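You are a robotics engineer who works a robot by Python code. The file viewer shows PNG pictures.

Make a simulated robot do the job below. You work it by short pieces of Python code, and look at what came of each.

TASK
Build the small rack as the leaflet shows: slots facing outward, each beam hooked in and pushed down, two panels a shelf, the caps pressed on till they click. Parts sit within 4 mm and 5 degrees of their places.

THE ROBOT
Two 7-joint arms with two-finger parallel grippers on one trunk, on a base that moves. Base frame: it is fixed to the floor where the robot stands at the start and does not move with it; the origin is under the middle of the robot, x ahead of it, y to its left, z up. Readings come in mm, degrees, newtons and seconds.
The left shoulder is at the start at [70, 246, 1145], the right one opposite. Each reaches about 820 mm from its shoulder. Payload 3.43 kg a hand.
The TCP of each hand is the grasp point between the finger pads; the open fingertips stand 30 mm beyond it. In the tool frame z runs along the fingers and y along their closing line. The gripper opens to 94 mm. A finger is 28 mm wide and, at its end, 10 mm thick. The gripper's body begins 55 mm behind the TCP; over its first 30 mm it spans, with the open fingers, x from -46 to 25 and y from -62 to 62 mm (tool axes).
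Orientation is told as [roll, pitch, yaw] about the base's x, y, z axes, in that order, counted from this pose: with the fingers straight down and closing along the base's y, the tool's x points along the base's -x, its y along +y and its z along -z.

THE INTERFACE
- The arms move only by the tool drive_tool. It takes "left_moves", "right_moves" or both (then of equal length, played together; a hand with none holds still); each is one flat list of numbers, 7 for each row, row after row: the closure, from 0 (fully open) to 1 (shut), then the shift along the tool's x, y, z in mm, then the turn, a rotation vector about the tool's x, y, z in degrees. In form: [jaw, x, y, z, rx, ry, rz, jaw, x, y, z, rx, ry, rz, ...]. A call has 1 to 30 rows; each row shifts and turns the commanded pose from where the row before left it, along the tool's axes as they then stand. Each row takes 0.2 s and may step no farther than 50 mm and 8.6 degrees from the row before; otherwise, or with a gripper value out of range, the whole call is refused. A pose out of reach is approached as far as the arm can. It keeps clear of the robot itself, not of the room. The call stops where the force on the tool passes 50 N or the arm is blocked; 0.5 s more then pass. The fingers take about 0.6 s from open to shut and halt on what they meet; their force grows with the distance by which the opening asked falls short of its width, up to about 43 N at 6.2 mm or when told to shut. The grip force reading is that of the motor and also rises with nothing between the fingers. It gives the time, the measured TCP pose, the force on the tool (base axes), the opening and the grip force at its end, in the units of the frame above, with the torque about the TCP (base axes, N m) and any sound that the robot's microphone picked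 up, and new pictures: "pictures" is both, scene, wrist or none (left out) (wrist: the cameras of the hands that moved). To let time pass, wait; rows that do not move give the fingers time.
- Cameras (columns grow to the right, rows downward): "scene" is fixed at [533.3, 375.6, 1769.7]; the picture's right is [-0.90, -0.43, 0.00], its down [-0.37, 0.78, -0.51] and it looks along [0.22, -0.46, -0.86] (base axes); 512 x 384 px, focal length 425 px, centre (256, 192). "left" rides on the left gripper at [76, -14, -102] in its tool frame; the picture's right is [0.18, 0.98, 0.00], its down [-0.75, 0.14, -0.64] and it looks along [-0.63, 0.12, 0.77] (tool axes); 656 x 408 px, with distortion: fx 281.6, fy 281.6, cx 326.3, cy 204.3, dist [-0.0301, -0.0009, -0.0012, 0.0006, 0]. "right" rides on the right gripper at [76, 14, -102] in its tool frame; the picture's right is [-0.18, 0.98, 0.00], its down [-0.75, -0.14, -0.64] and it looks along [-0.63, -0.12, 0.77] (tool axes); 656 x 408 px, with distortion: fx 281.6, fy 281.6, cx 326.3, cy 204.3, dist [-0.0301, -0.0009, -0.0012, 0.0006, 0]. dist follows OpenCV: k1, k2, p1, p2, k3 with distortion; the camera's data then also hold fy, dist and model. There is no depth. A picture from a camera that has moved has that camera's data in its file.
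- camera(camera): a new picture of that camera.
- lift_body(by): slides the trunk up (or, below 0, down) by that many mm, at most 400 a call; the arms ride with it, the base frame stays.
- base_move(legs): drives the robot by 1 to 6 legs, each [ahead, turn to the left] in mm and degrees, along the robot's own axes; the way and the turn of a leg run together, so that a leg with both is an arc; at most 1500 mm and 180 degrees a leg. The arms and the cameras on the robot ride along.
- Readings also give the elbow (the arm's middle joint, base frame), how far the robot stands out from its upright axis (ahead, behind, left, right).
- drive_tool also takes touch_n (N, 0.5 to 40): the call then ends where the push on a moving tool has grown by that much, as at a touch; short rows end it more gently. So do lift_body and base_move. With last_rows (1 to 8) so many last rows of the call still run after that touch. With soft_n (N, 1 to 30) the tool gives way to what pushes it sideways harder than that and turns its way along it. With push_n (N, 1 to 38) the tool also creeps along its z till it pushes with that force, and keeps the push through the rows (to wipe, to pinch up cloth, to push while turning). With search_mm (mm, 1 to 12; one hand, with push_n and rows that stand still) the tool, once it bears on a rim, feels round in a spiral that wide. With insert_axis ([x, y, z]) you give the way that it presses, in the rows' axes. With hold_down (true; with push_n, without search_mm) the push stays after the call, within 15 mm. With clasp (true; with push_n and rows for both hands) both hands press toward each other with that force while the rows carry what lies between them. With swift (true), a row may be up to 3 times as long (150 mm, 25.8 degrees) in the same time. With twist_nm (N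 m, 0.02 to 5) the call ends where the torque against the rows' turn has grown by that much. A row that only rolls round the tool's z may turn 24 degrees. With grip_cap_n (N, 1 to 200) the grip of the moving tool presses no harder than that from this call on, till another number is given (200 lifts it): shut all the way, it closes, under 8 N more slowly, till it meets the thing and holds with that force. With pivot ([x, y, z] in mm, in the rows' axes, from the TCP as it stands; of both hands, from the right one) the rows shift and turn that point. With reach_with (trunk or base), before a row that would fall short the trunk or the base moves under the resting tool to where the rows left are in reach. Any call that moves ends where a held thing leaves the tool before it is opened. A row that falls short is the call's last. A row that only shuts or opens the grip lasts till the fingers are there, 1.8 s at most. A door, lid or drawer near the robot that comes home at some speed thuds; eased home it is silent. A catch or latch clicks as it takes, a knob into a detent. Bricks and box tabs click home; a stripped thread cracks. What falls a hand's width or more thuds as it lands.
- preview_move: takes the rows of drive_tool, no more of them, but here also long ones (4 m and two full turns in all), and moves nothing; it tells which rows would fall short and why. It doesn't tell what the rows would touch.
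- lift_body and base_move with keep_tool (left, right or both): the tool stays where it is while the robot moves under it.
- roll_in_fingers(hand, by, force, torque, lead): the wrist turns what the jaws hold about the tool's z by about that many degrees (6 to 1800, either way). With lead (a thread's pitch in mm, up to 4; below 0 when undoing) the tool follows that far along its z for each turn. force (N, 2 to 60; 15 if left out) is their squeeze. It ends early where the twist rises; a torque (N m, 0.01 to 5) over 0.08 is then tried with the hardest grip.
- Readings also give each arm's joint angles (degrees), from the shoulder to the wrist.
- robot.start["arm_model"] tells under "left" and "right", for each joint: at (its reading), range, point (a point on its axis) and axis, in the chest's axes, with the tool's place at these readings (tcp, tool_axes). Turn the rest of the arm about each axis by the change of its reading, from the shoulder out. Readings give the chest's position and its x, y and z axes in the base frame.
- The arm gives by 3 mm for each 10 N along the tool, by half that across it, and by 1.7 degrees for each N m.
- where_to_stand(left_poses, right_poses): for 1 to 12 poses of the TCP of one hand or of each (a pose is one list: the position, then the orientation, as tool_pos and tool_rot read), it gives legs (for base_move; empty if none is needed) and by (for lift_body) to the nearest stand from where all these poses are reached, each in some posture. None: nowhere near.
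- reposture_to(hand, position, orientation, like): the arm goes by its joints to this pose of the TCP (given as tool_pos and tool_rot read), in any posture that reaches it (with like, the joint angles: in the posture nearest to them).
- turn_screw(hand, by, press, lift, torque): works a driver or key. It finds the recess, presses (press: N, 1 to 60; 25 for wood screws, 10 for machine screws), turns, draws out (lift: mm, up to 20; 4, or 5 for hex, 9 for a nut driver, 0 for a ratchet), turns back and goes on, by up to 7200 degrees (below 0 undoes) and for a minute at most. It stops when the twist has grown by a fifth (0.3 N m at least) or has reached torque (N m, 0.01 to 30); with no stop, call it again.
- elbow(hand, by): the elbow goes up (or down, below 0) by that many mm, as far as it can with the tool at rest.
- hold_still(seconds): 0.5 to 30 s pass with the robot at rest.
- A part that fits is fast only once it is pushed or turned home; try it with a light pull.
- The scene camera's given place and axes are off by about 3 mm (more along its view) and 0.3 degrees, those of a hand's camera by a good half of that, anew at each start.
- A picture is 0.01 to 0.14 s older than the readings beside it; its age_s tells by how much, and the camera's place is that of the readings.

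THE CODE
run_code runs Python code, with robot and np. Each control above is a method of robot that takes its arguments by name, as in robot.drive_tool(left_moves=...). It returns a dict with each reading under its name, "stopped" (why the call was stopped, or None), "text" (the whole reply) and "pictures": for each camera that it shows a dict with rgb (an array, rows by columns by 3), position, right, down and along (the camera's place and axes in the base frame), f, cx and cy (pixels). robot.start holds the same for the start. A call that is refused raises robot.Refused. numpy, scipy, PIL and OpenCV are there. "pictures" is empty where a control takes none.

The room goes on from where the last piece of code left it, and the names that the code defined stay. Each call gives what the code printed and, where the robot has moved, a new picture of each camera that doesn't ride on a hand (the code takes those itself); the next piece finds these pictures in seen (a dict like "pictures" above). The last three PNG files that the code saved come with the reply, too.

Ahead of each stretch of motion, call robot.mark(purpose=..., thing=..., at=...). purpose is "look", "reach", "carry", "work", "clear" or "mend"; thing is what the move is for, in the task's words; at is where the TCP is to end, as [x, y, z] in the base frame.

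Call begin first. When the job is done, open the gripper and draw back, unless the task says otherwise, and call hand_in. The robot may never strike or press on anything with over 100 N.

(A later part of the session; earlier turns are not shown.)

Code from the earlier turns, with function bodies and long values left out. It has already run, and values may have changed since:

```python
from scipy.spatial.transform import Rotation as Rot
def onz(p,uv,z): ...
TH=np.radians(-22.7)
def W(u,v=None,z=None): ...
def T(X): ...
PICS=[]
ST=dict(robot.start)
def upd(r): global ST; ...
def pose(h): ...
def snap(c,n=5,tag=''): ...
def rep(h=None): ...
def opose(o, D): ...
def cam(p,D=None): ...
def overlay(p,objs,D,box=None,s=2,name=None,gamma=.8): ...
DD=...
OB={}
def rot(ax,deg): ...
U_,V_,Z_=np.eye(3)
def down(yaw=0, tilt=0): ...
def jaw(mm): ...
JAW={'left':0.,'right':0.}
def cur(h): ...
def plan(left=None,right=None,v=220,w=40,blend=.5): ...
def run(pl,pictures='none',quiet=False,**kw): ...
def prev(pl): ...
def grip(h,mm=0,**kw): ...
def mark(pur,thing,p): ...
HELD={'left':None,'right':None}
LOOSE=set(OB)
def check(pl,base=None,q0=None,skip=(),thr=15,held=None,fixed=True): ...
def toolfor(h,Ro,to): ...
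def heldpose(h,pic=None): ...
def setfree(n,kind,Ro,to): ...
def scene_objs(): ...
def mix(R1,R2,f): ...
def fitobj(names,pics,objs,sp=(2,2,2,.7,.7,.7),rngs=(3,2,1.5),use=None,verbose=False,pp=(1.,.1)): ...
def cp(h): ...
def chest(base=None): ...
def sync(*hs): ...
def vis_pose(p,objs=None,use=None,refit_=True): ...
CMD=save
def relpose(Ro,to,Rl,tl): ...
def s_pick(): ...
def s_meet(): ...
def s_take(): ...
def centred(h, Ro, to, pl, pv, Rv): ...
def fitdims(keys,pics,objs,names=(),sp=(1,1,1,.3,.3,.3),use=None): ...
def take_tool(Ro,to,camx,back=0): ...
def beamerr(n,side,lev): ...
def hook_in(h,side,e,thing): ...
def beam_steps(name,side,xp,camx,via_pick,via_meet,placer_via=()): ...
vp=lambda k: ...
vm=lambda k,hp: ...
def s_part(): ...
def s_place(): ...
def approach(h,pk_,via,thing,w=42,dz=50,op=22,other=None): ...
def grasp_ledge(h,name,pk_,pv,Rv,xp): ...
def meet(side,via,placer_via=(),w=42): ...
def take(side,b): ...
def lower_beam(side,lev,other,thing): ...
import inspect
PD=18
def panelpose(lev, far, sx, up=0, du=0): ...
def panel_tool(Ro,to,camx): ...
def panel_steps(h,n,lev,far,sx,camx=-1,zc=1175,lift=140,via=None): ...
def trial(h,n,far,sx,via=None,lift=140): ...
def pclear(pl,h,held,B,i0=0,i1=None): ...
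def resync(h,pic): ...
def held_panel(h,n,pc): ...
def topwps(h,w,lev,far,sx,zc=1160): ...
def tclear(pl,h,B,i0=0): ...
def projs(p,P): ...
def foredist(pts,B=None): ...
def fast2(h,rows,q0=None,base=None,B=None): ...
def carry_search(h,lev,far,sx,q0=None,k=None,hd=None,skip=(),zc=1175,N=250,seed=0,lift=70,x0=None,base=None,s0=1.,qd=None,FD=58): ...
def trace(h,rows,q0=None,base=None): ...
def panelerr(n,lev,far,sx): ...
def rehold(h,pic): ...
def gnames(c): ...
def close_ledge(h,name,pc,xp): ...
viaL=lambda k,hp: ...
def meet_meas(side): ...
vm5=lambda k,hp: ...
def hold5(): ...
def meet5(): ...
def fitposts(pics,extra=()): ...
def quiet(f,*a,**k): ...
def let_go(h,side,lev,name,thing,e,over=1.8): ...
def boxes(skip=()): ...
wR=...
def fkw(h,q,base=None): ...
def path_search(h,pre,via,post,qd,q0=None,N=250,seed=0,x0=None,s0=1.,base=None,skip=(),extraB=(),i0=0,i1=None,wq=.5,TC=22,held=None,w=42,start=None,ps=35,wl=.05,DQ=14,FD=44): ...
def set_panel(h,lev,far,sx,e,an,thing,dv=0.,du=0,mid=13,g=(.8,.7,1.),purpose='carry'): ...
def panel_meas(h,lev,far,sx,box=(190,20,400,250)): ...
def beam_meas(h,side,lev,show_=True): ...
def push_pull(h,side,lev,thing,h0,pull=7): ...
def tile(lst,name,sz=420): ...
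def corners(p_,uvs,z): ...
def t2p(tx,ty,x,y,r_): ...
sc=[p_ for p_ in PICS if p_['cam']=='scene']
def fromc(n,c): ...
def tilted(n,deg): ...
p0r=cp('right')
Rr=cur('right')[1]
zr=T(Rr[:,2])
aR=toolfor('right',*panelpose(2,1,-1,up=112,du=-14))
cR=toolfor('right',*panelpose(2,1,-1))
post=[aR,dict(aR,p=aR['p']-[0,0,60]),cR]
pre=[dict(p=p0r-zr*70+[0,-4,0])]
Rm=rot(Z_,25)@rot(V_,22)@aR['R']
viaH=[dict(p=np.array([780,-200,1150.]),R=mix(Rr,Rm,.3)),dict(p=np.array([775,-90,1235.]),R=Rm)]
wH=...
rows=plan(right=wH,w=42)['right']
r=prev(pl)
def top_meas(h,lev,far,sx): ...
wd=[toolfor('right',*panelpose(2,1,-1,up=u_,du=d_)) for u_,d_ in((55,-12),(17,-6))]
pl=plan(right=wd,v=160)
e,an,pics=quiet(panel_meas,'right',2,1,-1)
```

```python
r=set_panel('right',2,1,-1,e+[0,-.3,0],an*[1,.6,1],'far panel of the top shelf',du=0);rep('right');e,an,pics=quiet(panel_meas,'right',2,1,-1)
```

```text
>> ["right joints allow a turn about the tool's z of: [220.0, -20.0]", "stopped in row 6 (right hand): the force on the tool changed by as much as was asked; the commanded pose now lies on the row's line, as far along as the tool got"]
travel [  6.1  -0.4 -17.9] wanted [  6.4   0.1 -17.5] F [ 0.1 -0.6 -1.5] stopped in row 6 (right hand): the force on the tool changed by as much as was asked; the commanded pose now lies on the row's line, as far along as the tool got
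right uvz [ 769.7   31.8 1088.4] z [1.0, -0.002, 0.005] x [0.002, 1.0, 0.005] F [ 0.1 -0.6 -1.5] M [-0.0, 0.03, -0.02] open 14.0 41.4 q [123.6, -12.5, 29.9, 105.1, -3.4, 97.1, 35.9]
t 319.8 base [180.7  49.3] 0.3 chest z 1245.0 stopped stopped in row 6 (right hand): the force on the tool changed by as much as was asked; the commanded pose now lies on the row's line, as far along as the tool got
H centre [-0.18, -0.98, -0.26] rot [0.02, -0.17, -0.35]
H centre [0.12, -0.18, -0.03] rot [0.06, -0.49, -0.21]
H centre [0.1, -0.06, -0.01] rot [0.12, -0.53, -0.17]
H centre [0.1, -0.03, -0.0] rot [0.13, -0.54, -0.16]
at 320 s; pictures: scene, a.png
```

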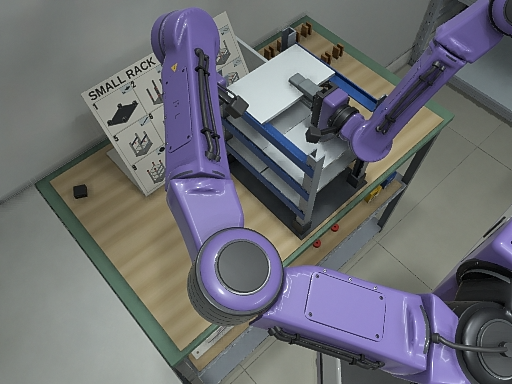

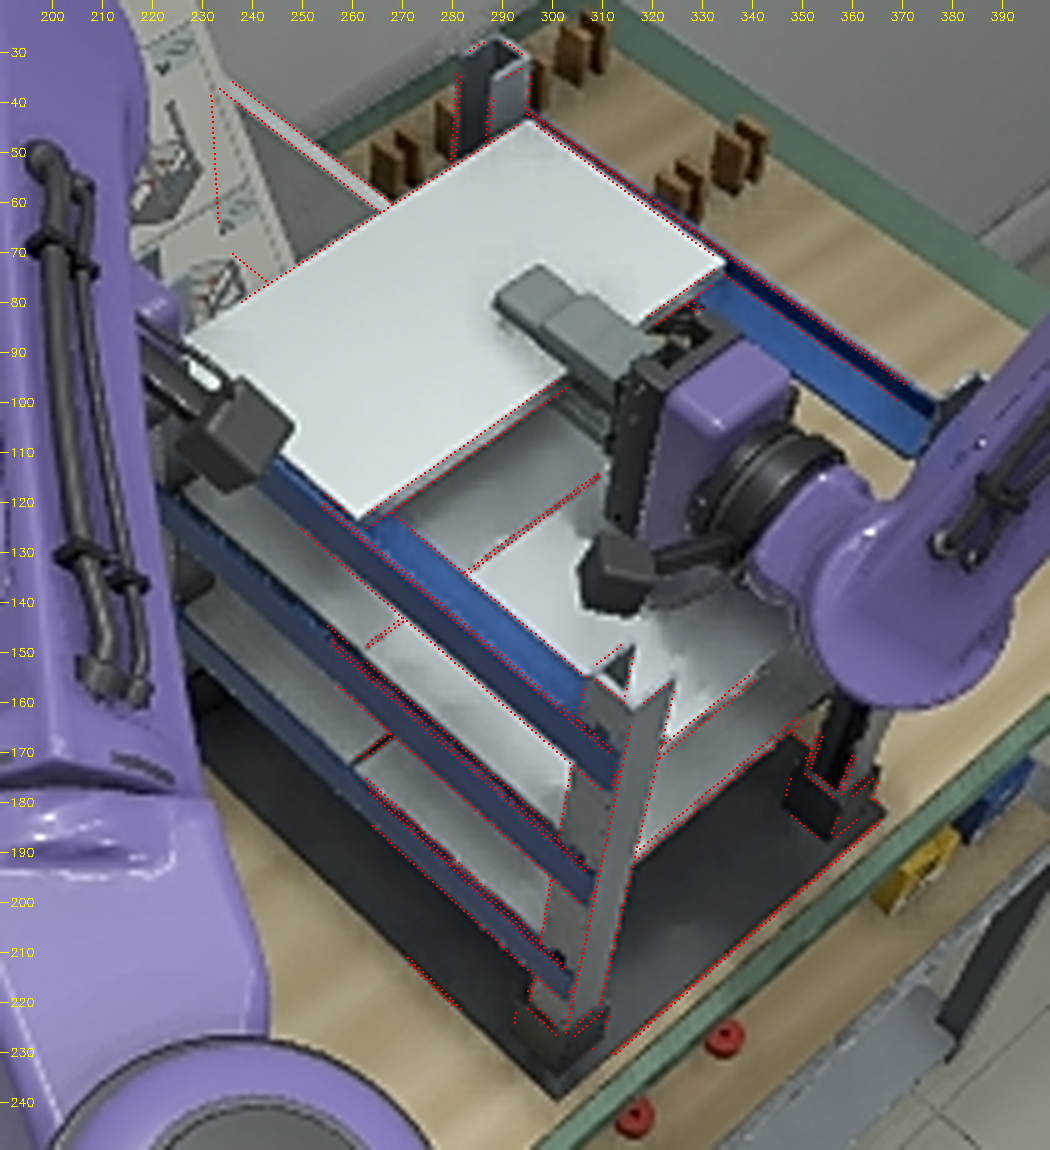

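```python
setfree('S2f','panel',*opose(OB['H'],DD));LOOSE.add('S2f');sync('right')
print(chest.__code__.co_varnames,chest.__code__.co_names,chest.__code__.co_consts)
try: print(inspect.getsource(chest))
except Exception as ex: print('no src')
print(chest(),chest((255,70,30,1245)) if True else '')
print({k_:round(float(v_),2) for k_,v_ in DD.items() if k_[:2]=='n6'})
```

```text
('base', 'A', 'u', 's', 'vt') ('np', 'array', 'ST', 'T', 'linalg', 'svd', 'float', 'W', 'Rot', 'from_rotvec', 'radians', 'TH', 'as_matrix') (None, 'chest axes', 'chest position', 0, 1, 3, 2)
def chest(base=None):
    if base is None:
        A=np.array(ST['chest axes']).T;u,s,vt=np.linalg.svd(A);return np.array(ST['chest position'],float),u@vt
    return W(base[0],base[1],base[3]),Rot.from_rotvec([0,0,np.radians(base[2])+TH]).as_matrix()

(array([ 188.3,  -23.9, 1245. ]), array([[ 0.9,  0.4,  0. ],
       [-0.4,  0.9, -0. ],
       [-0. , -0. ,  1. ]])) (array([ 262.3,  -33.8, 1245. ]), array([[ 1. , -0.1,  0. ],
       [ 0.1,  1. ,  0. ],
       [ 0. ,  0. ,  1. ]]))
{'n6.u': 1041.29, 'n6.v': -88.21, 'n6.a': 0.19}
at 320 s; pictures: none, as the robot has not moved
```

```python
def arc(b,d,t):
    u,v,h=b[:3];th=np.radians(t);ch=d*(np.sinc(th/2/np.pi));a=np.radians(h)+th/2;return (u+ch*np.cos(a),v+ch*np.sin(a),h+t)+tuple(b[3:])
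def carried(w,b0,b1):
    R=rot(Z_,b1[2]-b0[2]);Rz=Rot.from_rotvec([0,0,np.radians(b1[2]-b0[2])]).as_matrix()
    return dict(w,p=Rz@(np.array(w['p'])-[b0[0],b0[1],b0[3]])+[b1[0],b1[1],b1[3]],R=R@w['R'])
def basenow():
    x,y,hd=ST['robot x, y, heading'];p=T([x,y,0]);return (p[0],p[1],hd-np.degrees(TH),ST['chest position'][2])
B0=basenow();B1=arc(B0,78,30);print(B0,B1)
Ro,to=opose(OB['n6'],DD);k6=relpose(Ro,to,np.stack([[-1,0,0],np.cross([0,0,-1],[-1,0,0]),[0,0,-1]],1).astype(float),(-15,0,DD['nH']-PD));print(k6['p'],T(k6['R'][:,0]))
wait=dict(p=np.array([985,-165,1075.]),R=down(0));pre6=carried(wait,B1,B0);print(pre6['p'],T(pre6['R'][:,0]))
pr0=cp('right');Rr=cur('right')[1]
pre=[dict(p=pr0+[-62,0,0],v=150),dict(p=pr0+[-76,0,20]),dict(p=pr0+[-70,0,85])]
via=[dict(p=np.array([740,-90,1235.]),R=wH[2]['R']),dict(p=np.array([760,-300,1170.]),R=mix(wH[2]['R'],pre6['R'],.75))]
w6,x6=path_search('right',pre,via,[dict(pre6,j=jaw(30))],np.array([110,45,45,45,-20,-85,30.]),N=300,i0=6,TC=22,s0=.5,wq=.2,ps=20,DQ=17)
rows=plan(right=w6,w=42)['right'];trace('right',rows);q=fast2('right',rows)[0]
sv=dict(CMD);CMD['right']=(W(*wait['p']),wait['R']);rows=plan(right=[dict(k6,p=k6['p']+[0,-8,125]),dict(k6,p=k6['p']+[0,0,65]),k6])['right'];CMD.update(sv);trace('right',rows,q,B1)
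```

```text
(np.float64(180.65424943627346), np.float64(49.3373302947848), np.float64(0.3000000000000007), 1245.0) (np.float64(255.03324208044057), np.float64(69.68512013787036), np.float64(30.3), 1245.0)
[1026.3  -88.3  916.1] [-1. -0.  0.]
[ 695.5 -518.9 1075. ] [-0.9  0.5  0. ]
right end q [141  46  -3  69 -14 -77  33] elbow [ 403. -404. 1383.] clear 22 99 fore 56 margin 9 dq 18 err 0.0 rows 26 L 739 J 101.1
time 17 [[708.0, 32.0, 1088.0], [694.0, 32.0, 1108.0], [700.0, 32.0, 1173.0], [739.0, -58.0, 1250.0], [740.0, -289.0, 1162.0], [695.0, -519.0, 1075.0]] [[0.49, 0.69, -0.54], [-0.01, 0.26, -0.97]]
0 [ 763.   32. 1088.] [124 -13  30 106  -3  98  36] [ 499. -115. 1380.] 56
2 [ 720.   32. 1095.] [128 -14  33 115  -3 106  35] [ 486. -107. 1397.] 88
4 [ 698.   30. 1150.] [139 -10  38 123   2 102  33] [ 455. -128. 1444.] 113
6 [ 708.   14. 1189.] [148   4  36 130  -1  81  34] [ 430. -199. 1477.] 114
8 [ 718.   -9. 1208.] [153  22  31 131  -6  50  35] [ 402. -287. 1478.] 141
10 [ 728.  -32. 1228.] [156  34  27 125  -6  15  37] [ 377. -344. 1462.] 195
12 [ 736.  -61. 1242.] [156  40  28 113  -2 -18  41] [ 373. -369. 1446.] 254
14 [ 739. -128. 1223.] [157  39  22 104   1 -44  47] [ 372. -367. 1448.] 301
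16 [ 740. -209. 1193.] [154  35  15  93   4 -65  52] [ 386. -356. 1448.] 341
18 [ 737. -290. 1162.] [148  33  10  82   4 -81  54] [ 410. -349. 1437.] 376
20 [ 724. -370. 1132.] [146  37   4  79  -2 -82  48] [ 408. -366. 1423.] 407
22 [ 709. -449. 1101.] [145  42   0  75  -9 -79  41] [ 403. -387. 1405.] 441
24 [ 697. -510. 1078.] [142  45  -3  70 -13 -77  34] [ 403. -402. 1386.] 465
25 [ 695. -519. 1075.] [141  46  -3  69 -14 -77  33] [ 403. -404. 1383.] 468
0 [ 989. -158. 1072.] [139  45  -1  68 -13 -77  34] [ 678. -207. 1379.] 190
2 [1015. -115. 1046.] [126  41   6  58  -9 -77  34] [ 704. -168. 1351.] 161
4 [1026.  -90.  984.] [112  37  11  50  -7 -73  32] [ 722. -141. 1306.] 111
6 [1026.  -88.  924.] [102  36  14  44  -6 -69  29] [ 729. -130. 1265.] 73
7 [1026.  -88.  916.] [100  36  15  42  -5 -69  29] [ 730. -128. 1258.] 68
at 320 s; pictures: none, as the robot has not moved
```

```python
pre6=dict(p=np.array([765,-265,1230.]),R=down(-30));wait=carried(pre6,B0,B1);print(wait['p'],T(wait['R'][:,0]))
via=[dict(p=np.array([739,-58,1250.]),R=w6[3]['R'])]
w6,x6=path_search('right',pre,via,[dict(pre6,j=jaw(30))],np.array([135,35,35,70,0,-95,50.]),N=250,i0=6,TC=22,s0=.5,wq=.3,ps=20,DQ=17)
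pl=plan(right=w6,w=42);trace('right',pl['right']);q=fast2('right',pl['right'])[0]
HR=HELD['right'];HELD['right']=None;j0=JAW['right'];JAW['right']=jaw(32);check(plan(right=w6,w=42),thr=25);r=prev(plan(right=w6,w=42))
sv=dict(CMD);CMD['right']=(W(*wait['p']),wait['R']);lw=carried(dict(p=cp('left'),R=cur('left')[1]),B0,B1);print('left after',lw['p']);CMD['left']=(W(*lw['p']),lw['R'])
w6b=[dict(k6,p=k6['p']+[-20,0,270]),dict(k6,p=k6['p']+[0,-4,150]),dict(k6,p=k6['p']+[0,0,65]),k6]
pl=plan(right=w6b);trace('right',pl['right'],q,B1);check(pl,base=B1,q0={'right':q,'left':np.array(ST['left_joint angles'])},thr=30);CMD.update(sv);HELD['right']=HR;JAW['right']=j0
```

```text
[ 918.3   89.6 1230. ] [-1.  0.  0.]
right end q [145  22  16  70   2 -96  66] elbow [ 432. -293. 1453.] clear 22 99 fore 56 margin 9 dq 17 err 0.0 rows 22 L 463 J 76.0
time 12 [[708.0, 32.0, 1088.0], [694.0, 32.0, 1108.0], [700.0, 32.0, 1173.0], [743.0, -39.0, 1250.0], [765.0, -265.0, 1230.0]] [[0.49, 0.71, -0.5]]
0 [ 763.   32. 1088.] [124 -13  30 106  -3  98  36] [ 499. -115. 1380.] 56
2 [ 720.   32. 1095.] [128 -14  33 115  -3 106  35] [ 486. -107. 1397.] 88
4 [ 699.   30. 1150.] [139 -10  38 123   2 102  33] [ 455. -127. 1444.] 113
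6 [ 708.   18. 1188.] [147   3  36 129  -2  82  34] [ 431. -192. 1476.] 112
8 [ 719.    0. 1207.] [152  19  31 130 -10  54  35] [ 408. -272. 1480.] 132
10 [ 730.  -17. 1226.] [154  32  29 124 -14  21  39] [ 388. -335. 1462.] 180
12 [ 741.  -38. 1244.] [151  41  34 113 -14 -13  43] [ 388. -372. 1433.] 237
14 [ 748.  -87. 1246.] [154  39  30 104  -8 -38  49] [ 382. -364. 1444.] 291
16 [ 754. -149. 1240.] [155  33  25  94  -5 -59  57] [ 385. -341. 1459.] 334
18 [ 760. -211. 1235.] [151  27  20  82  -1 -79  63] [ 405. -315. 1463.] 366
20 [ 764. -258. 1231.] [146  22  17  72   2 -94  66] [ 428. -296. 1455.] 380
21 [ 765. -265. 1230.] [145  22  16  70   2 -96  66] [ 432. -293. 1453.] 379
rows 22 ik err 0.0 joint margin {'right': [9, 2, 2]} end q {'right': [145, 22, 16, 70, 2, -96, 66]}
  near: right fore-PNR 7.0@0; right tip-S2f 7.1@2; right finger-S2f 10.2@0; right cam-PNL 11.1@1; right cam-L2b 13.4@0; right wrist-PNR 15.2@0; right body-PNR 15.5@4; right body-R2b 19.5@0
22 rows: every row is in reach
left after [ 635.8  578.9 1180. ]
0 [ 922.   82. 1228.] [145  22  16  70   2 -96  65] [ 645. -105. 1451.] 299
2 [ 950.   26. 1214.] [144  28  13  68  -2 -95  60] [ 655. -131. 1439.] 287
4 [ 985.  -46. 1196.] [141  34  11  61  -4 -97  52] [ 670. -157. 1416.] 270
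6 [1011.  -88. 1151.] [134  38  11  56  -7 -94  44] [ 688. -166. 1385.] 237
8 [1024.  -91. 1071.] [124  40  12  53 -10 -84  39] [ 707. -159. 1348.] 174
10 [1026.  -89.  988.] [112  39  15  50 -11 -75  34] [ 721. -148. 1306.] 114
12 [1026.  -88.  925.] [101  38  18  44 -10 -70  31] [ 729. -135. 1263.] 74
13 [1026.  -88.  916.] [ 99  37  18  42  -9 -69  30] [ 729. -133. 1256.] 69
rows 14 ik err 0.0 joint margin {'right': [25, 1, 0]} end q {'right': [99, 37, 18, 42, -9, -69, 30]}
  near: right body-leaflet 9.2@13; right tip-n6 11.0@11; right finger-n6 11.1@13; right fore-PFR 12.1@13; right cam-R2b 18.3@11; right cam-R1b 19.4@13; right cam-PFR 19.5@12; right finger-leaflet 22.2@12; right flange-leaflet 26.7@13; right fore-R2b 27.6@13; right tip-leaflet 29.3@13
at 320 s; pictures: scene
```

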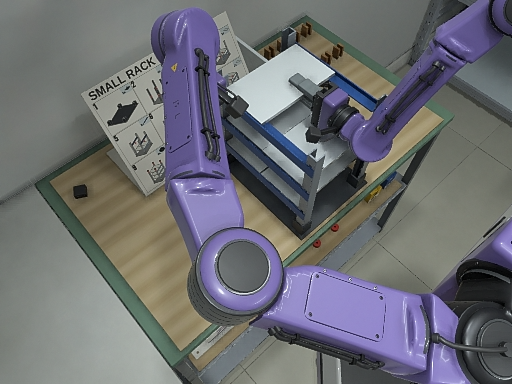

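```python
mark('clear','far panel of the top shelf: let go',pre[0]['p']);grip('right',32);HELD['right']=None
w6c=[dict(p=pr0+[-68,-1,0],v=150),dict(p=pr0+[-80,0,20]),dict(p=pr0+[-72,0,85])]+w6[3:]
pl=plan(right=w6c,w=42);check(pl,thr=14)
mark('reach','near panel of the top shelf',k6['p']);run(pl,quiet=True);rep('right')
r=robot.base_move(legs=[[78,30]]);upd(r);print(r['stopped']);sync('left','right');rep();print(basenow())
a=snap('left');b=snap('right');s=snap('scene',8);objs=scene_objs()
fitobj([],[b],objs,pp=(5,.5),rngs=(8,5,3,2,1.5));pv,Rv=vis_pose(b,refit_=False);print('vis-kin',T(pv)-T(pose('right')[0]),np.round(Rot.from_matrix(Rv@pose('right')[1].T).as_rotvec(degrees=True),2).tolist())
overlay(b,objs,DD,name='a.png')
```

```text
right grip 31.9 0.1 F [-0.4  0.2  0.2] stopped None
rows 22 ik err 0.0 joint margin {'right': [8, 2, 2]} end q {'right': [145, 21, 16, 70, 2, -96, 66]}
  near: right fore-PNR 7.1@0; right tip-S2f 9.3@2; right finger-S2f 10.2@0; right cam-PNL 11.5@1; right cam-L2b 13.5@0
>> ["right joints allow a turn about the tool's z of: [130.0, -300.0]"]
right uvz [ 767.6 -265.  1229.6] z [-0.003, 0.008, -1.0] x [-0.863, 0.505, 0.007] F [-0.6 -0.5  0. ] M [0.0, -0.01, -0.02] open 30.5 0.0 q [145.4, 18.3, 11.7, 68.8, 7.1, -95.1, 62.8]
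t 325.2 base [180.7  49.3] 0.3 chest z 1244.1 stopped None
None
left uvz [ 639.   576.5 1181.9] z [0.004, 0.0, -1.0] x [-0.867, -0.498, -0.003] F [-0.  -0.2 -0.7] M [0.05, 0.02, -0.02] open 40.0 0.1 q [110.9, 40.7, 79.0, 76.0, -35.0, -118.7, 74.7]
right uvz [ 921.4   85.  1229.5] z [-0.009, -0.004, -1.0] x [-1.0, -0.002, 0.009] F [ 0.1 -0.8  0.6] M [0.02, 0.03, -0.01] open 30.5 0.1 q [145.2, 18.0, 11.7, 68.7, 7.1, -95.3, 62.5]
t 327.2 base [256.5  72.5] 29.9 chest z 1245.5 stopped None
(np.float64(256.49116242873345), np.float64(72.49726612746922), np.float64(29.9), 1245.5)
223 right [-2.18, -0.12, 3.01, 0.08, -0.53, -0.5]
vis-kin [-1.6  0.6  2.7] [0.23, -0.54, -0.45]
at 327 s; pictures: scene, a.png
```

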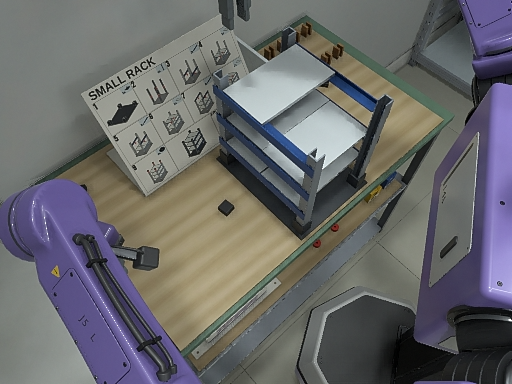

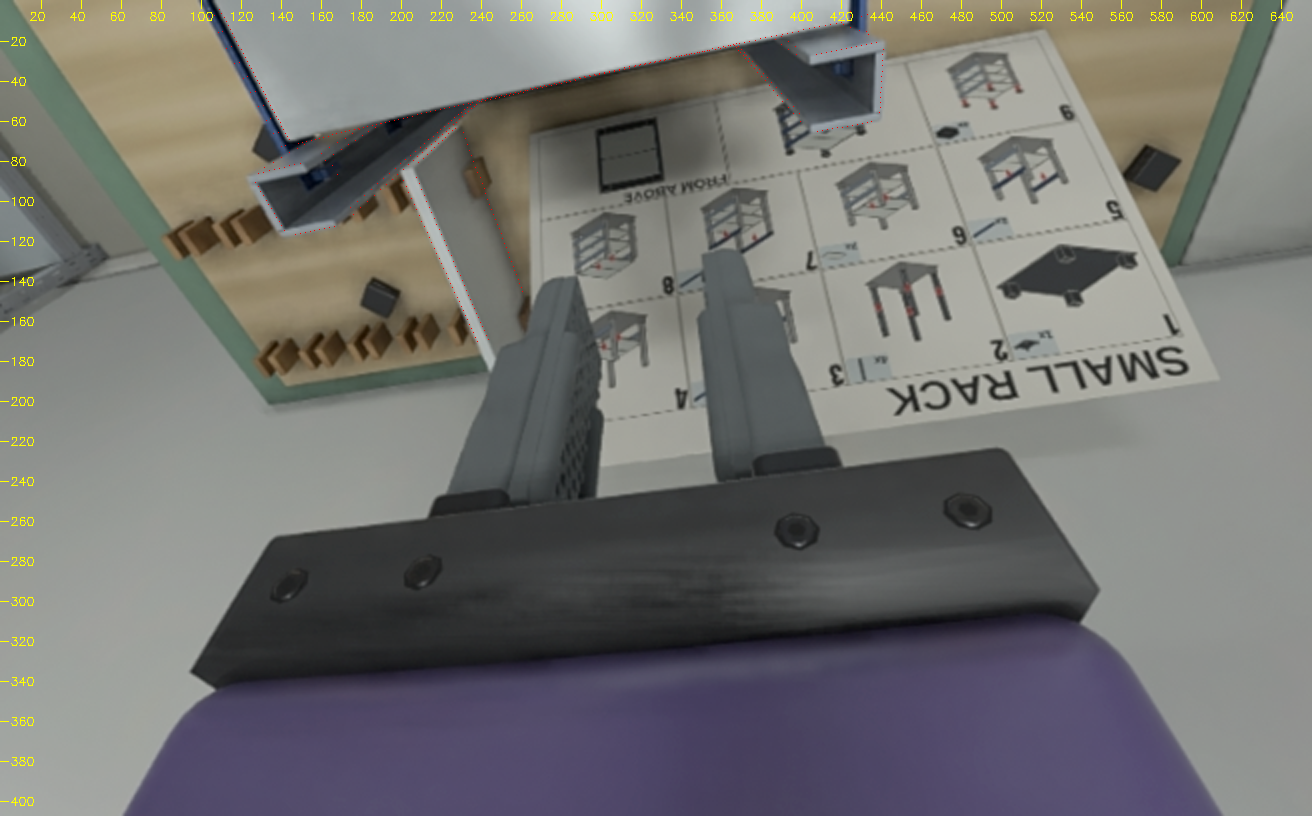

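```python
b=snap('right',8);fitobj([],[b],objs,pp=(1.,.1),rngs=(4,2.5,1.5))
print('leaflet corner',corners(b,[(264.5,66.5),(521.5,15.3)],811))
# right edge: plane through camera and the edge's pixels, cut with the leaflet's plane
def ray(p_,uv):
    c_=cam(p_);P=T(onz(c_,np.array(uv,float),811.));P2=T(onz(c_,np.array(uv,float),1000.));return P,(P2-P)/189.
for uv in((265,100),(265,135),(608,189)):
    P,d_=ray(b,uv);t_=(950+(P[2]-810)*155/256-P[0])/(d_[0]-155/256);print(uv,P+d_*t_)
fitobj(['n6'],[b,s],objs,sp=(1,1,.5,.3,.3,.4),pp=(1,.1),rngs=(2.5,1.5))
for n,ps_ in(('c1',[b,PICS[156]]),('c3',[b,sc[0]])): fitobj([n],ps_,[OB[n]],sp=(2,2,1,1,1,4),pp=(.3,.03),rngs=(2.5,1.5))
overlay(b,objs+[OB['c1'],OB['c3']],DD,(120,40,300,200),7,name='a.png',gamma=.6);overlay(b,objs+[OB['c1'],OB['c3']],DD,(540,50,610,120),10,name='b.png',gamma=.6)
```

```text
225 right [-0.28, -0.11, 0.79, -0.03, -0.06, -0.3]
leaflet corner [[948.9 -27.6 811. ]
 [948.1 393.3 811. ]]
Traceback (most recent call last):
  File "code185", line 5, in ray
    c_=cam(p_);P=T(onz(c_,np.array(uv,float),811.));P2=T(onz(c_,np.array(uv,float),1000.));return P,(P2-P)/189.
                   ~~~^^^^^^^^^^^^^^^^^^^^^^^^^^^^
  File "code4", line 24, in onz
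    o,v=ray(p,uv); return o+v*(z-o[2])/v[2]
        ~~~^^^^^^
  File "code185", line 5, in ray
    c_=cam(p_);P=T(onz(c_,np.array(uv,float),811.));P2=T(onz(c_,np.array(uv,float),1000.));return P,(P2-P)/189.
  File "code4", line 9, in Rc
    u,s,vt=np.linalg.svd(R); return u@vt
           ~~~~~~~~~~~~~^^^
RecursionError: maximum recursion depth exceeded
at 327 s; pictures: none, as the robot has not moved
```

```python
import linecache
src=linecache.getlines('code4');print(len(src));i0=[i for i,l in enumerate(src) if l.startswith('def ray(')];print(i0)
if i0:
    i=i0[0];j=i+1
    while j<len(src) and src[j].startswith(' '): j+=1
    print(''.join(src[i:j]));exec(''.join(src[i:j]))
else: print(''.join(src))
```

```text
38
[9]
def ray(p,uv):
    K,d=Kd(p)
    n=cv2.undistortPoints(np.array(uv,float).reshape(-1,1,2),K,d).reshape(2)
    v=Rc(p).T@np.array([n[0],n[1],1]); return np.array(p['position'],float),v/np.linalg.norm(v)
at 327 s; pictures: none, as the robot has not moved
```

```python
for uv in((264.5,66.5),(265,100),(265,135),(608,189)):
    P=T(onz(cam(b),np.array(uv,float),811.));d_=(T(onz(cam(b),np.array(uv,float),1000.))-P)/189.;t_=(949+(P[2]-810)*155/256-P[0])/(d_[0]-155/256);print(uv,P+d_*t_)
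fitobj(['n6'],[b,s],objs,sp=(1,1,.5,.3,.3,.4),pp=(1,.1),rngs=(2.5,1.5))
for n,ps_ in(('c1',[b,PICS[156]]),('c3',[b,sc[0]])): fitobj([n],ps_,[OB[n]],sp=(2,2,1,1,1,4),pp=(.3,.03),rngs=(2.5,1.5))
overlay(b,objs+[OB['c1'],OB['c3']],DD,(120,40,300,200),7,name='a.png',gamma=.6);overlay(b,objs+[OB['c1'],OB['c3']],DD,(540,50,610,120),10,name='b.png',gamma=.6)
```

```text
(264.5, 66.5) [949.1 -27.9 810.2]
(265, 100) [986.2 -28.  871.5]
(265, 135) [1020.9  -29.2  928.8]
(608, 189) [1103.6  400.6 1065.3]
n6.u 1040.66(0.60), n6.v -87.91(0.40), n6.a 0.04(0.25)
225 right [-0.26, -0.23, 0.78, 0.0, -0.05, -0.29]
c1.u 1069.17(0.55), c1.v 510.45(0.59), c1.a -27.53(2.20)
225 right [0.06, -0.02, 0.03, 0.0, -0.01, -0.0]
c3.u 1069.31(0.70), c3.v -225.57(0.74), c3.a -41.44(3.11)
225 right [0.02, -0.07, 0.06, -0.01, -0.0, 0.0]
at 327 s; pictures: a.png, b.png
```

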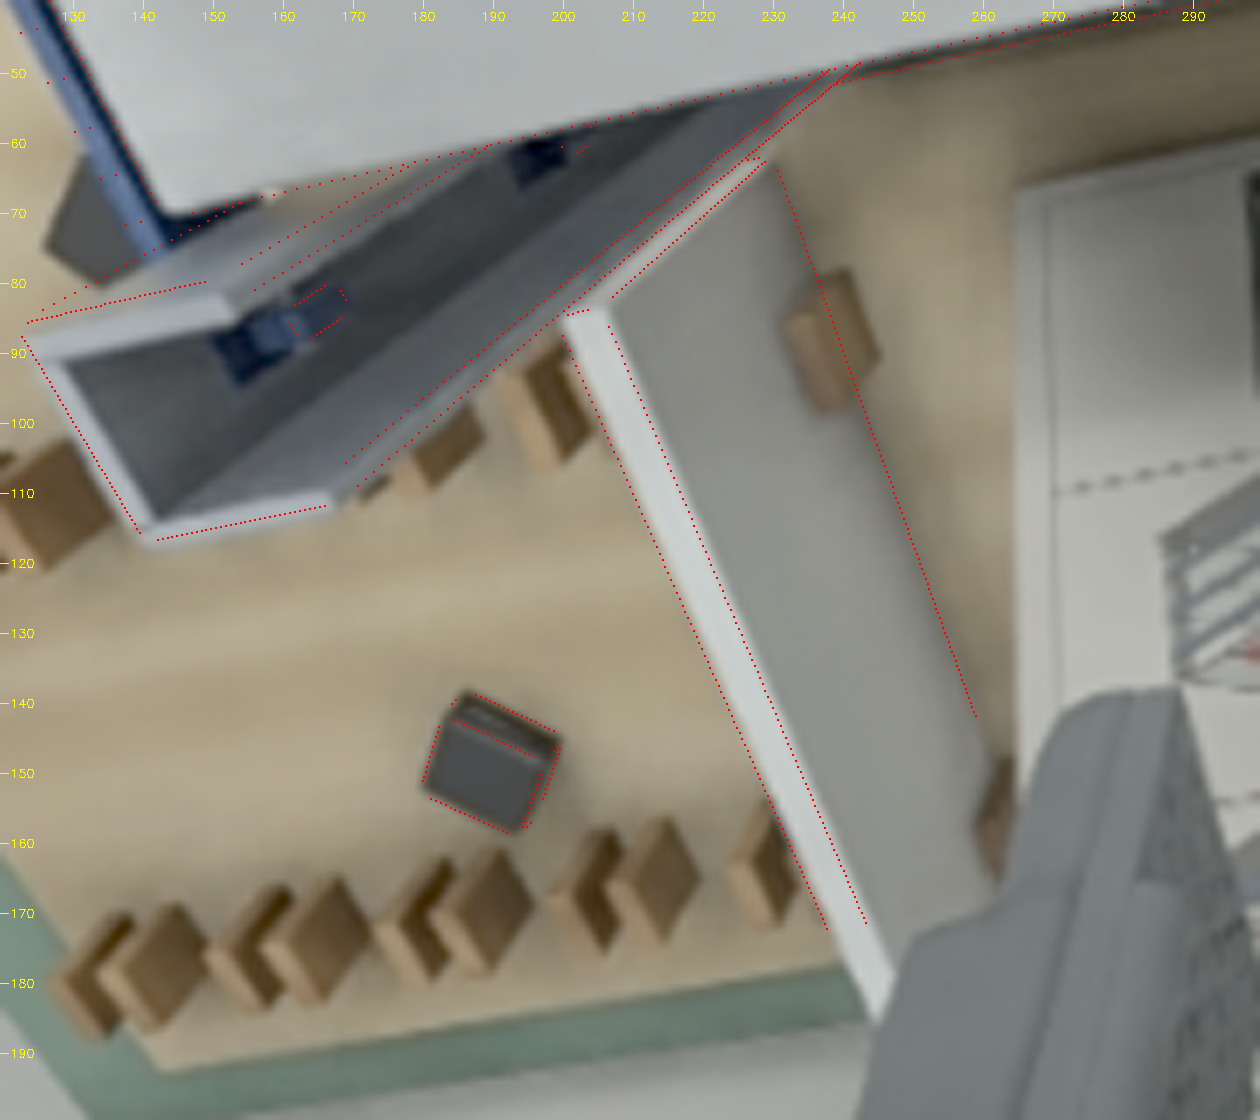

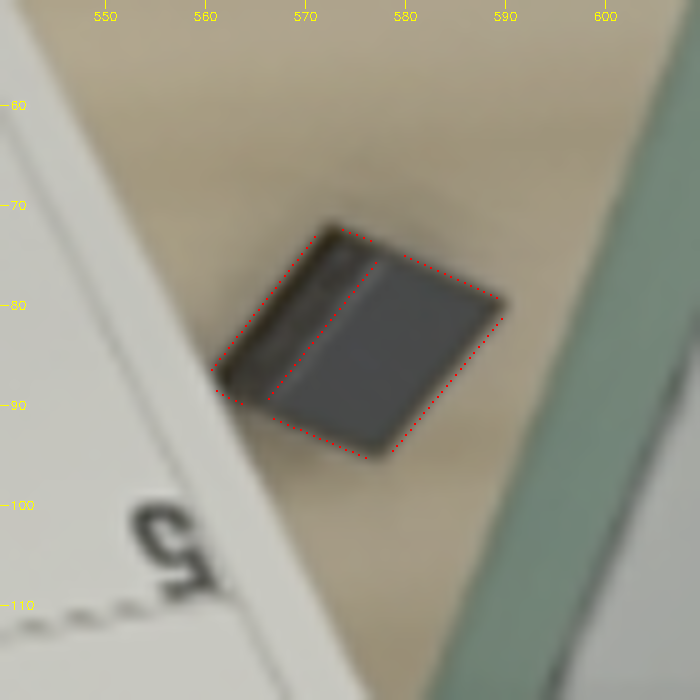

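```python
def tool6(): 
    Ro,to=opose(OB['n6'],DD);return relpose(Ro,to,np.stack([[-1,0,0],np.cross([0,0,-1],[-1,0,0]),[0,0,-1]],1).astype(float),(-13,0,DD['nH']-PD))
k6=tool6()
pl=plan(right=[dict(k6,p=k6['p']+[-20,0,275]),dict(k6,p=k6['p']+[0,-4,160]),dict(k6,p=k6['p']+[0,-1,65],j=jaw(30),v=160)]);check(pl,thr=30);r=prev(pl);assert 'every row' in r['text']
mark('reach','near panel of the top shelf',k6['p']);run(pl,quiet=True);rep('right')
b=snap('right');s=snap('scene',8);fitobj([],[b],objs,pp=(1.2,.12),rngs=(5,3,2,1.5));pv,Rv=vis_pose(b,refit_=False);print(T(pv)-k6['p'],T(pose('right')[0])-k6['p'],np.round(T(Rot.from_matrix(Rv@k6['R'].T).as_rotvec(degrees=True)),2).tolist())
overlay(b,objs+[OB['c3'],OB['c4']],DD,name='a.png');overlay(s,objs,DD,(190,0,400,200),5,name='b.png',gamma=.8)
```

```text
rows 13 ik err 0.0 joint margin {'right': [25, 1, 1]} end q {'right': [111, 36, 10, 49, -5, -73, 32]}
  near: right tip-n6 19.3@12; right cam-R2b 19.7@12; right cam-PFR 21.2@12; right finger-leaflet 24.5@12
13 rows: every row is in reach
>> ["right joints allow a turn about the tool's z of: [160.0, -220.0]"]
right uvz [1027.1  -87.3  982. ] z [0.002, 0.0, -1.0] x [-1.0, -0.003, -0.002] F [0.9 0.6 0.3] M [0.03, 0.01, 0.03] open 30.5 0.0 q [111.8, 35.4, 8.5, 49.3, -3.3, -72.4, 30.9]
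t 330.2 base [256.4  72.5] 29.9 chest z 1246.2 stopped None
226 right [-0.23, -0.26, 0.06, 0.02, 0.0, -0.02]
[ 0.1  1.2 65.3] [-0.5  0.6 65.9] [0.03, -0.09, 0.06]
at 330 s; pictures: scene, a.png, b.png
```

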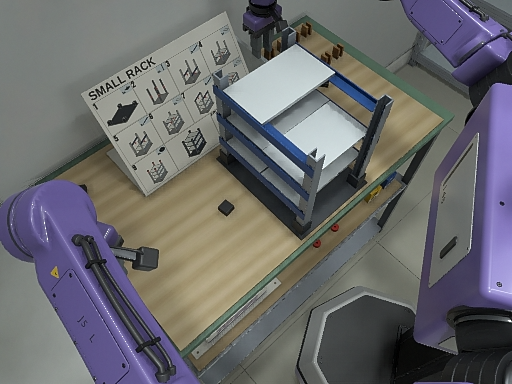

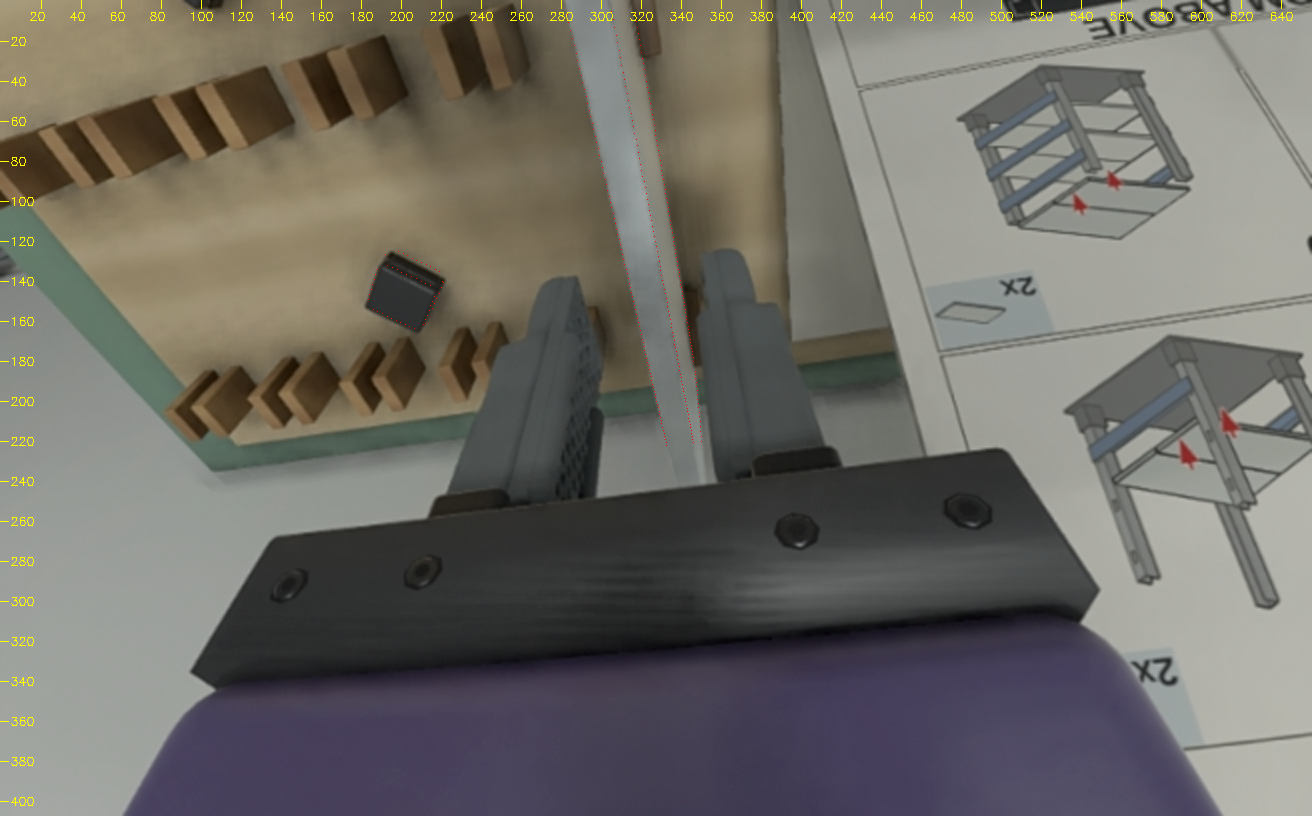

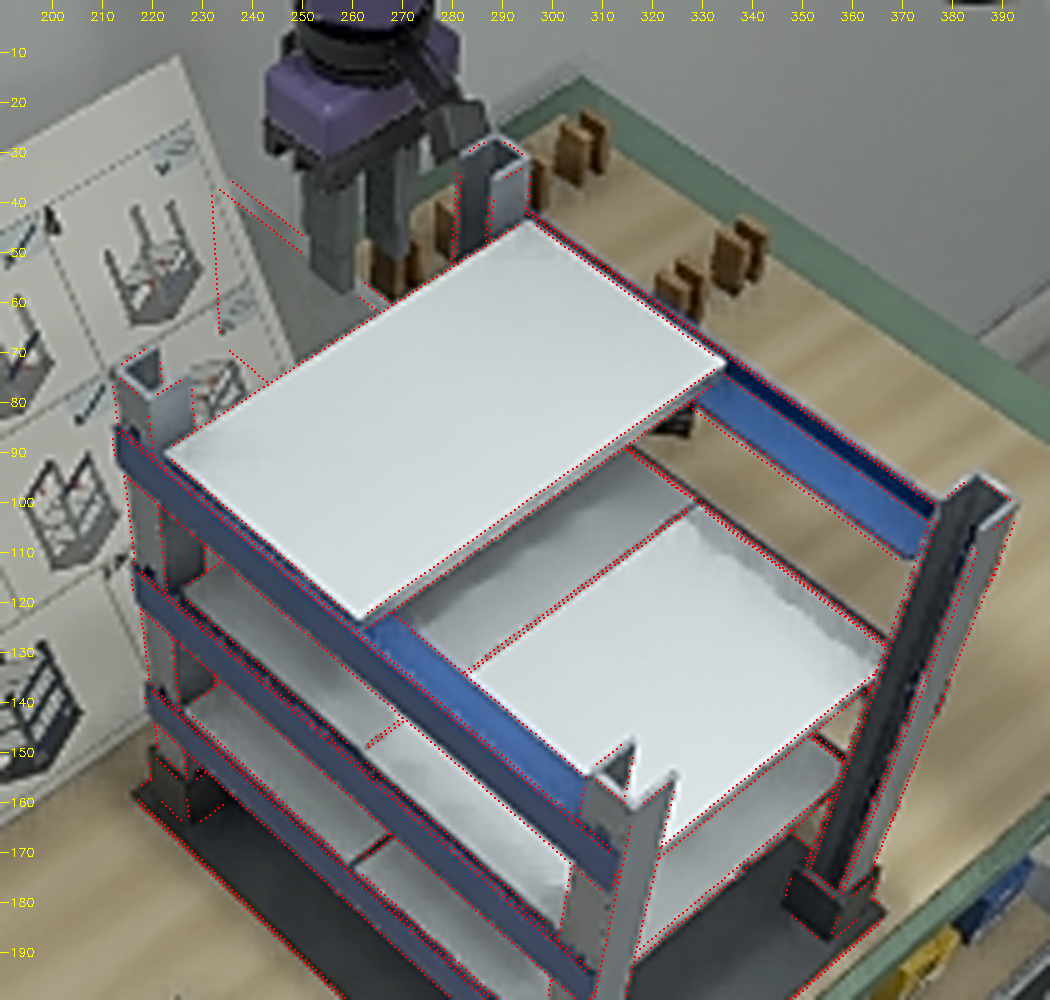

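```python
fitobj(['c3'],[b,PICS[225]],[OB['c3']],sp=(2,2,1,1,1,4),pp=(.3,.03),rngs=(2.5,1.5))
resync('right',b);pl=plan(right=[dict(k6,v=100,j=jaw(26))],blend=.3);trace('right',pl['right']);check(pl,thr=25);r=prev(pl);assert 'every row' in r['text']
q=fast2('right',pl['right']);assert q[4]>55
run(pl,quiet=True);rep('right')
b=snap('right');fitobj([],[b],scene_objs(),pp=(.8,.08),rngs=(4,2.5,1.5));pv,Rv=vis_pose(b,refit_=False);dd=T(pv)-k6['p'];print(np.round(dd,2));assert abs(dd[1])<2
grip('right',0);held_panel('right','n6',b)
```

```text
c3.u 1070.59(0.37), c3.v -226.43(0.39), c3.a -42.53(1.04)
226 right [-0.11, 0.18, -0.14, 0.01, 0.01, -0.0]
225 right [0.09, -0.15, 0.13, -0.02, -0.01, 0.0]
0 [1028.  -87.  975.] [111  35   9  49  -3 -72  31] [ 725. -133. 1303.] 104
2 [1028.  -87.  939.] [104  35  11  45  -3 -69  29] [ 729. -128. 1278.] 81
4 [1028.  -88.  916.] [100  34  12  42  -2 -68  28] [ 731. -124. 1259.] 67
rows 5 ik err 0.0 joint margin {'right': [40, 4, 4]} end q {'right': [100, 34, 12, 42, -2, -68, 28]}
  near: right tip-n6 8.1@4; right finger-n6 8.1@4; right body-leaflet 8.8@3; right fore-PFR 10.1@4; right cam-R2b 19.6@0; right cam-PFR 20.8@0; right cam-R1b 20.8@4; right finger-leaflet 22.0@0
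5 rows: every row is in reach
>> ["right joints allow a turn about the tool's z of: [160.0, -210.0]"]
right uvz [1026.9  -88.5  916.4] z [-0.003, -0.0, -1.0] x [-1.0, -0.002, 0.003] F [-0.1  0.4  0.4] M [0.05, -0.01, -0.01] open 26.3 0.0 q [99.7, 34.2, 11.6, 41.6, -1.0, -68.9, 27.3]
t 331.9 base [256.4  72.5] 29.9 chest z 1246.2 stopped None
228 right [0.11, 0.25, 0.06, 0.02, -0.01, -0.0]
[-0.3 -0.1 -0.1]
right grip 13.7 42.9 F [-0.  -0.2  0.6] stopped None
right held [-13.8, -0.0, 105.71]
at 333 s; pictures: scene
```

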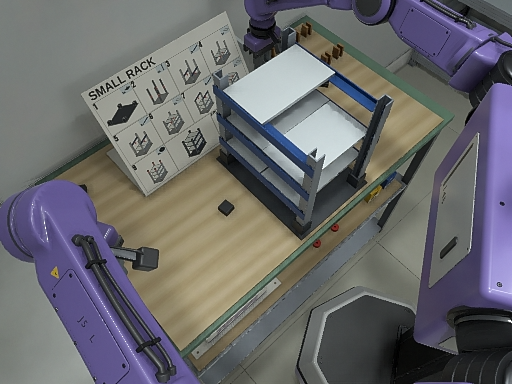

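```python
print('shelving leg',T(onz(cam(sc[-1]),np.array([412,85.]),0)))
B1=basenow();B2=arc(B1,-74,-22);print(np.round(B2,1))
p0r=cp('right');up6=dict(p=p0r+[-4,-8,150],R=cur('right')[1])
plu=plan(right=[dict(p=p0r+[0,0,55],v=90),up6]);check(plu,thr=25);q1=fast2('right',plu['right'])[0]
st=carried(up6,B1,B2);print(st['p'],T(st['R'][:,0]))
for f_ in(.1,.25,.5):
    w_=carried(up6,B1,arc(B1,-74*f_,-22*f_));print(f_,w_['p'],round(pclear({'right':[(W(*w_['p']),w_['R'],1)]},'right',HELD['right'],boxes())),round(tclear({'right':[(W(*w_['p']),w_['R'],1)]},'right',boxes())))
aR=toolfor('right',*panelpose(2,0,-1,up=75,du=14));cR=toolfor('right',*panelpose(2,0,-1));print(aR['p'],cR['p'])
viaR=[dict(p=np.array([790,-250,1190.]),R=wR[1]['R']),dict(p=np.array([755,-10,1228.]),R=wR[2]['R'])]
wN,xN=path_search('right',[],viaR,[dict(aR,p=aR['p']+[0,0,40]),aR],np.array([80,25,80,130,-60,130,-40.]),q0=q1,base=B2,start=st,N=350,held=HELD['right'],i0=0,i1=-2,s0=.5,TC=22,wq=.1,ps=20,DQ=17)
```

```text
shelving leg [ 1050.1 -1284.7     0. ]
[ 186.8   48.6    7.9 1246.2]
rows 8 ik err 0.0 joint margin {'right': [40, 4, 0]} end q {'right': [124, 36, 5, 54, -2, -81, 35]}
  near: right held-blocks 0.4@2; right held-table 3.7@0; right body-leaflet 9.0@0; right fore-PFR 12.1@0; right cam-R2b 18.8@4; right cam-PFR 20.0@5; right held-B 20.1@0; right cam-R1b 22.3@0
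[ 834.8 -394.9 1066. ] [-0.9  0.4  0. ]
0.1 [1009.8 -128.9 1066. ] 63 44
0.25 [ 987.2 -177.2 1066. ] 105 78
0.5 [ 943.5 -254.5 1066. ] 174 146
[ 660.6   69.5 1164.8] [ 646.6   69.5 1089.8]
right end q [117  13  56 130 -33 141 -15] elbow [ 556. -189. 1363.] clear 40 31 fore 94 margin 10 dq 17 err 0.0 rows 22 L 638 J 79.1
time 19 [[787.0, -246.0, 1211.0], [780.0, 50.0, 1231.0], [661.0, 69.0, 1205.0], [661.0, 69.0, 1165.0]] [[0.16, 0.6, -0.78], [0.71, 0.7, -0.02]]
at 333 s; pictures: none, as the robot has not moved
```

```python
mark('carry','near panel of the top shelf',cR['p']);run(plu,quiet=True);rep('right');assert ST['stopped'] is None and 12<ST['right_opening']<15
r=robot.base_move(legs=[[-74,-22]]);upd(r);print(r['stopped']);sync('left','right');rep();print(np.round(basenow(),1))
b=snap('right');setfree('H','panel',*heldpose('right',b));overlay(b,scene_objs()+[OB['H']],DD,name='a.png')
```

```text
>> ["right joints allow a turn about the tool's z of: [150.0, -230.0]"]
right uvz [1021.1  -95.9 1067.1] z [-0.002, -0.0, -1.0] x [-1.0, -0.002, 0.002] F [-0.5  0.3 -0.9] M [-0.01, 0.03, -0.01] open 13.6 42.8 q [124.6, 36.7, 5.8, 54.2, -3.9, -81.0, 35.2]
t 334.7 base [256.4  72.5] 29.9 chest z 1246.5 stopped None
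None
left uvz [ 732.1  372.3 1179.9] z [0.0, -0.003, -1.0] x [-0.991, -0.136, -0.0] F [-0.5  0.3 -0.4] M [0.02, 0.02, -0.02] open 40.0 0.1 q [110.8, 40.8, 78.8, 76.2, -35.3, -118.4, 74.6]
right uvz [ 834.3 -397.4 1065.6] z [-0.002, -0.001, -1.0] x [-0.927, 0.376, 0.002] F [ 0.1 -0.2 -2. ] M [0.01, 0.01, 0.03] open 13.6 42.8 q [124.4, 36.6, 5.9, 54.0, -3.7, -81.0, 35.1]
t 337.0 base [184.4  47.9] 7.8 chest z 1247.4 stopped None
[ 184.4   47.9    7.8 1247.4]
at 337 s; pictures: scene, a.png
```

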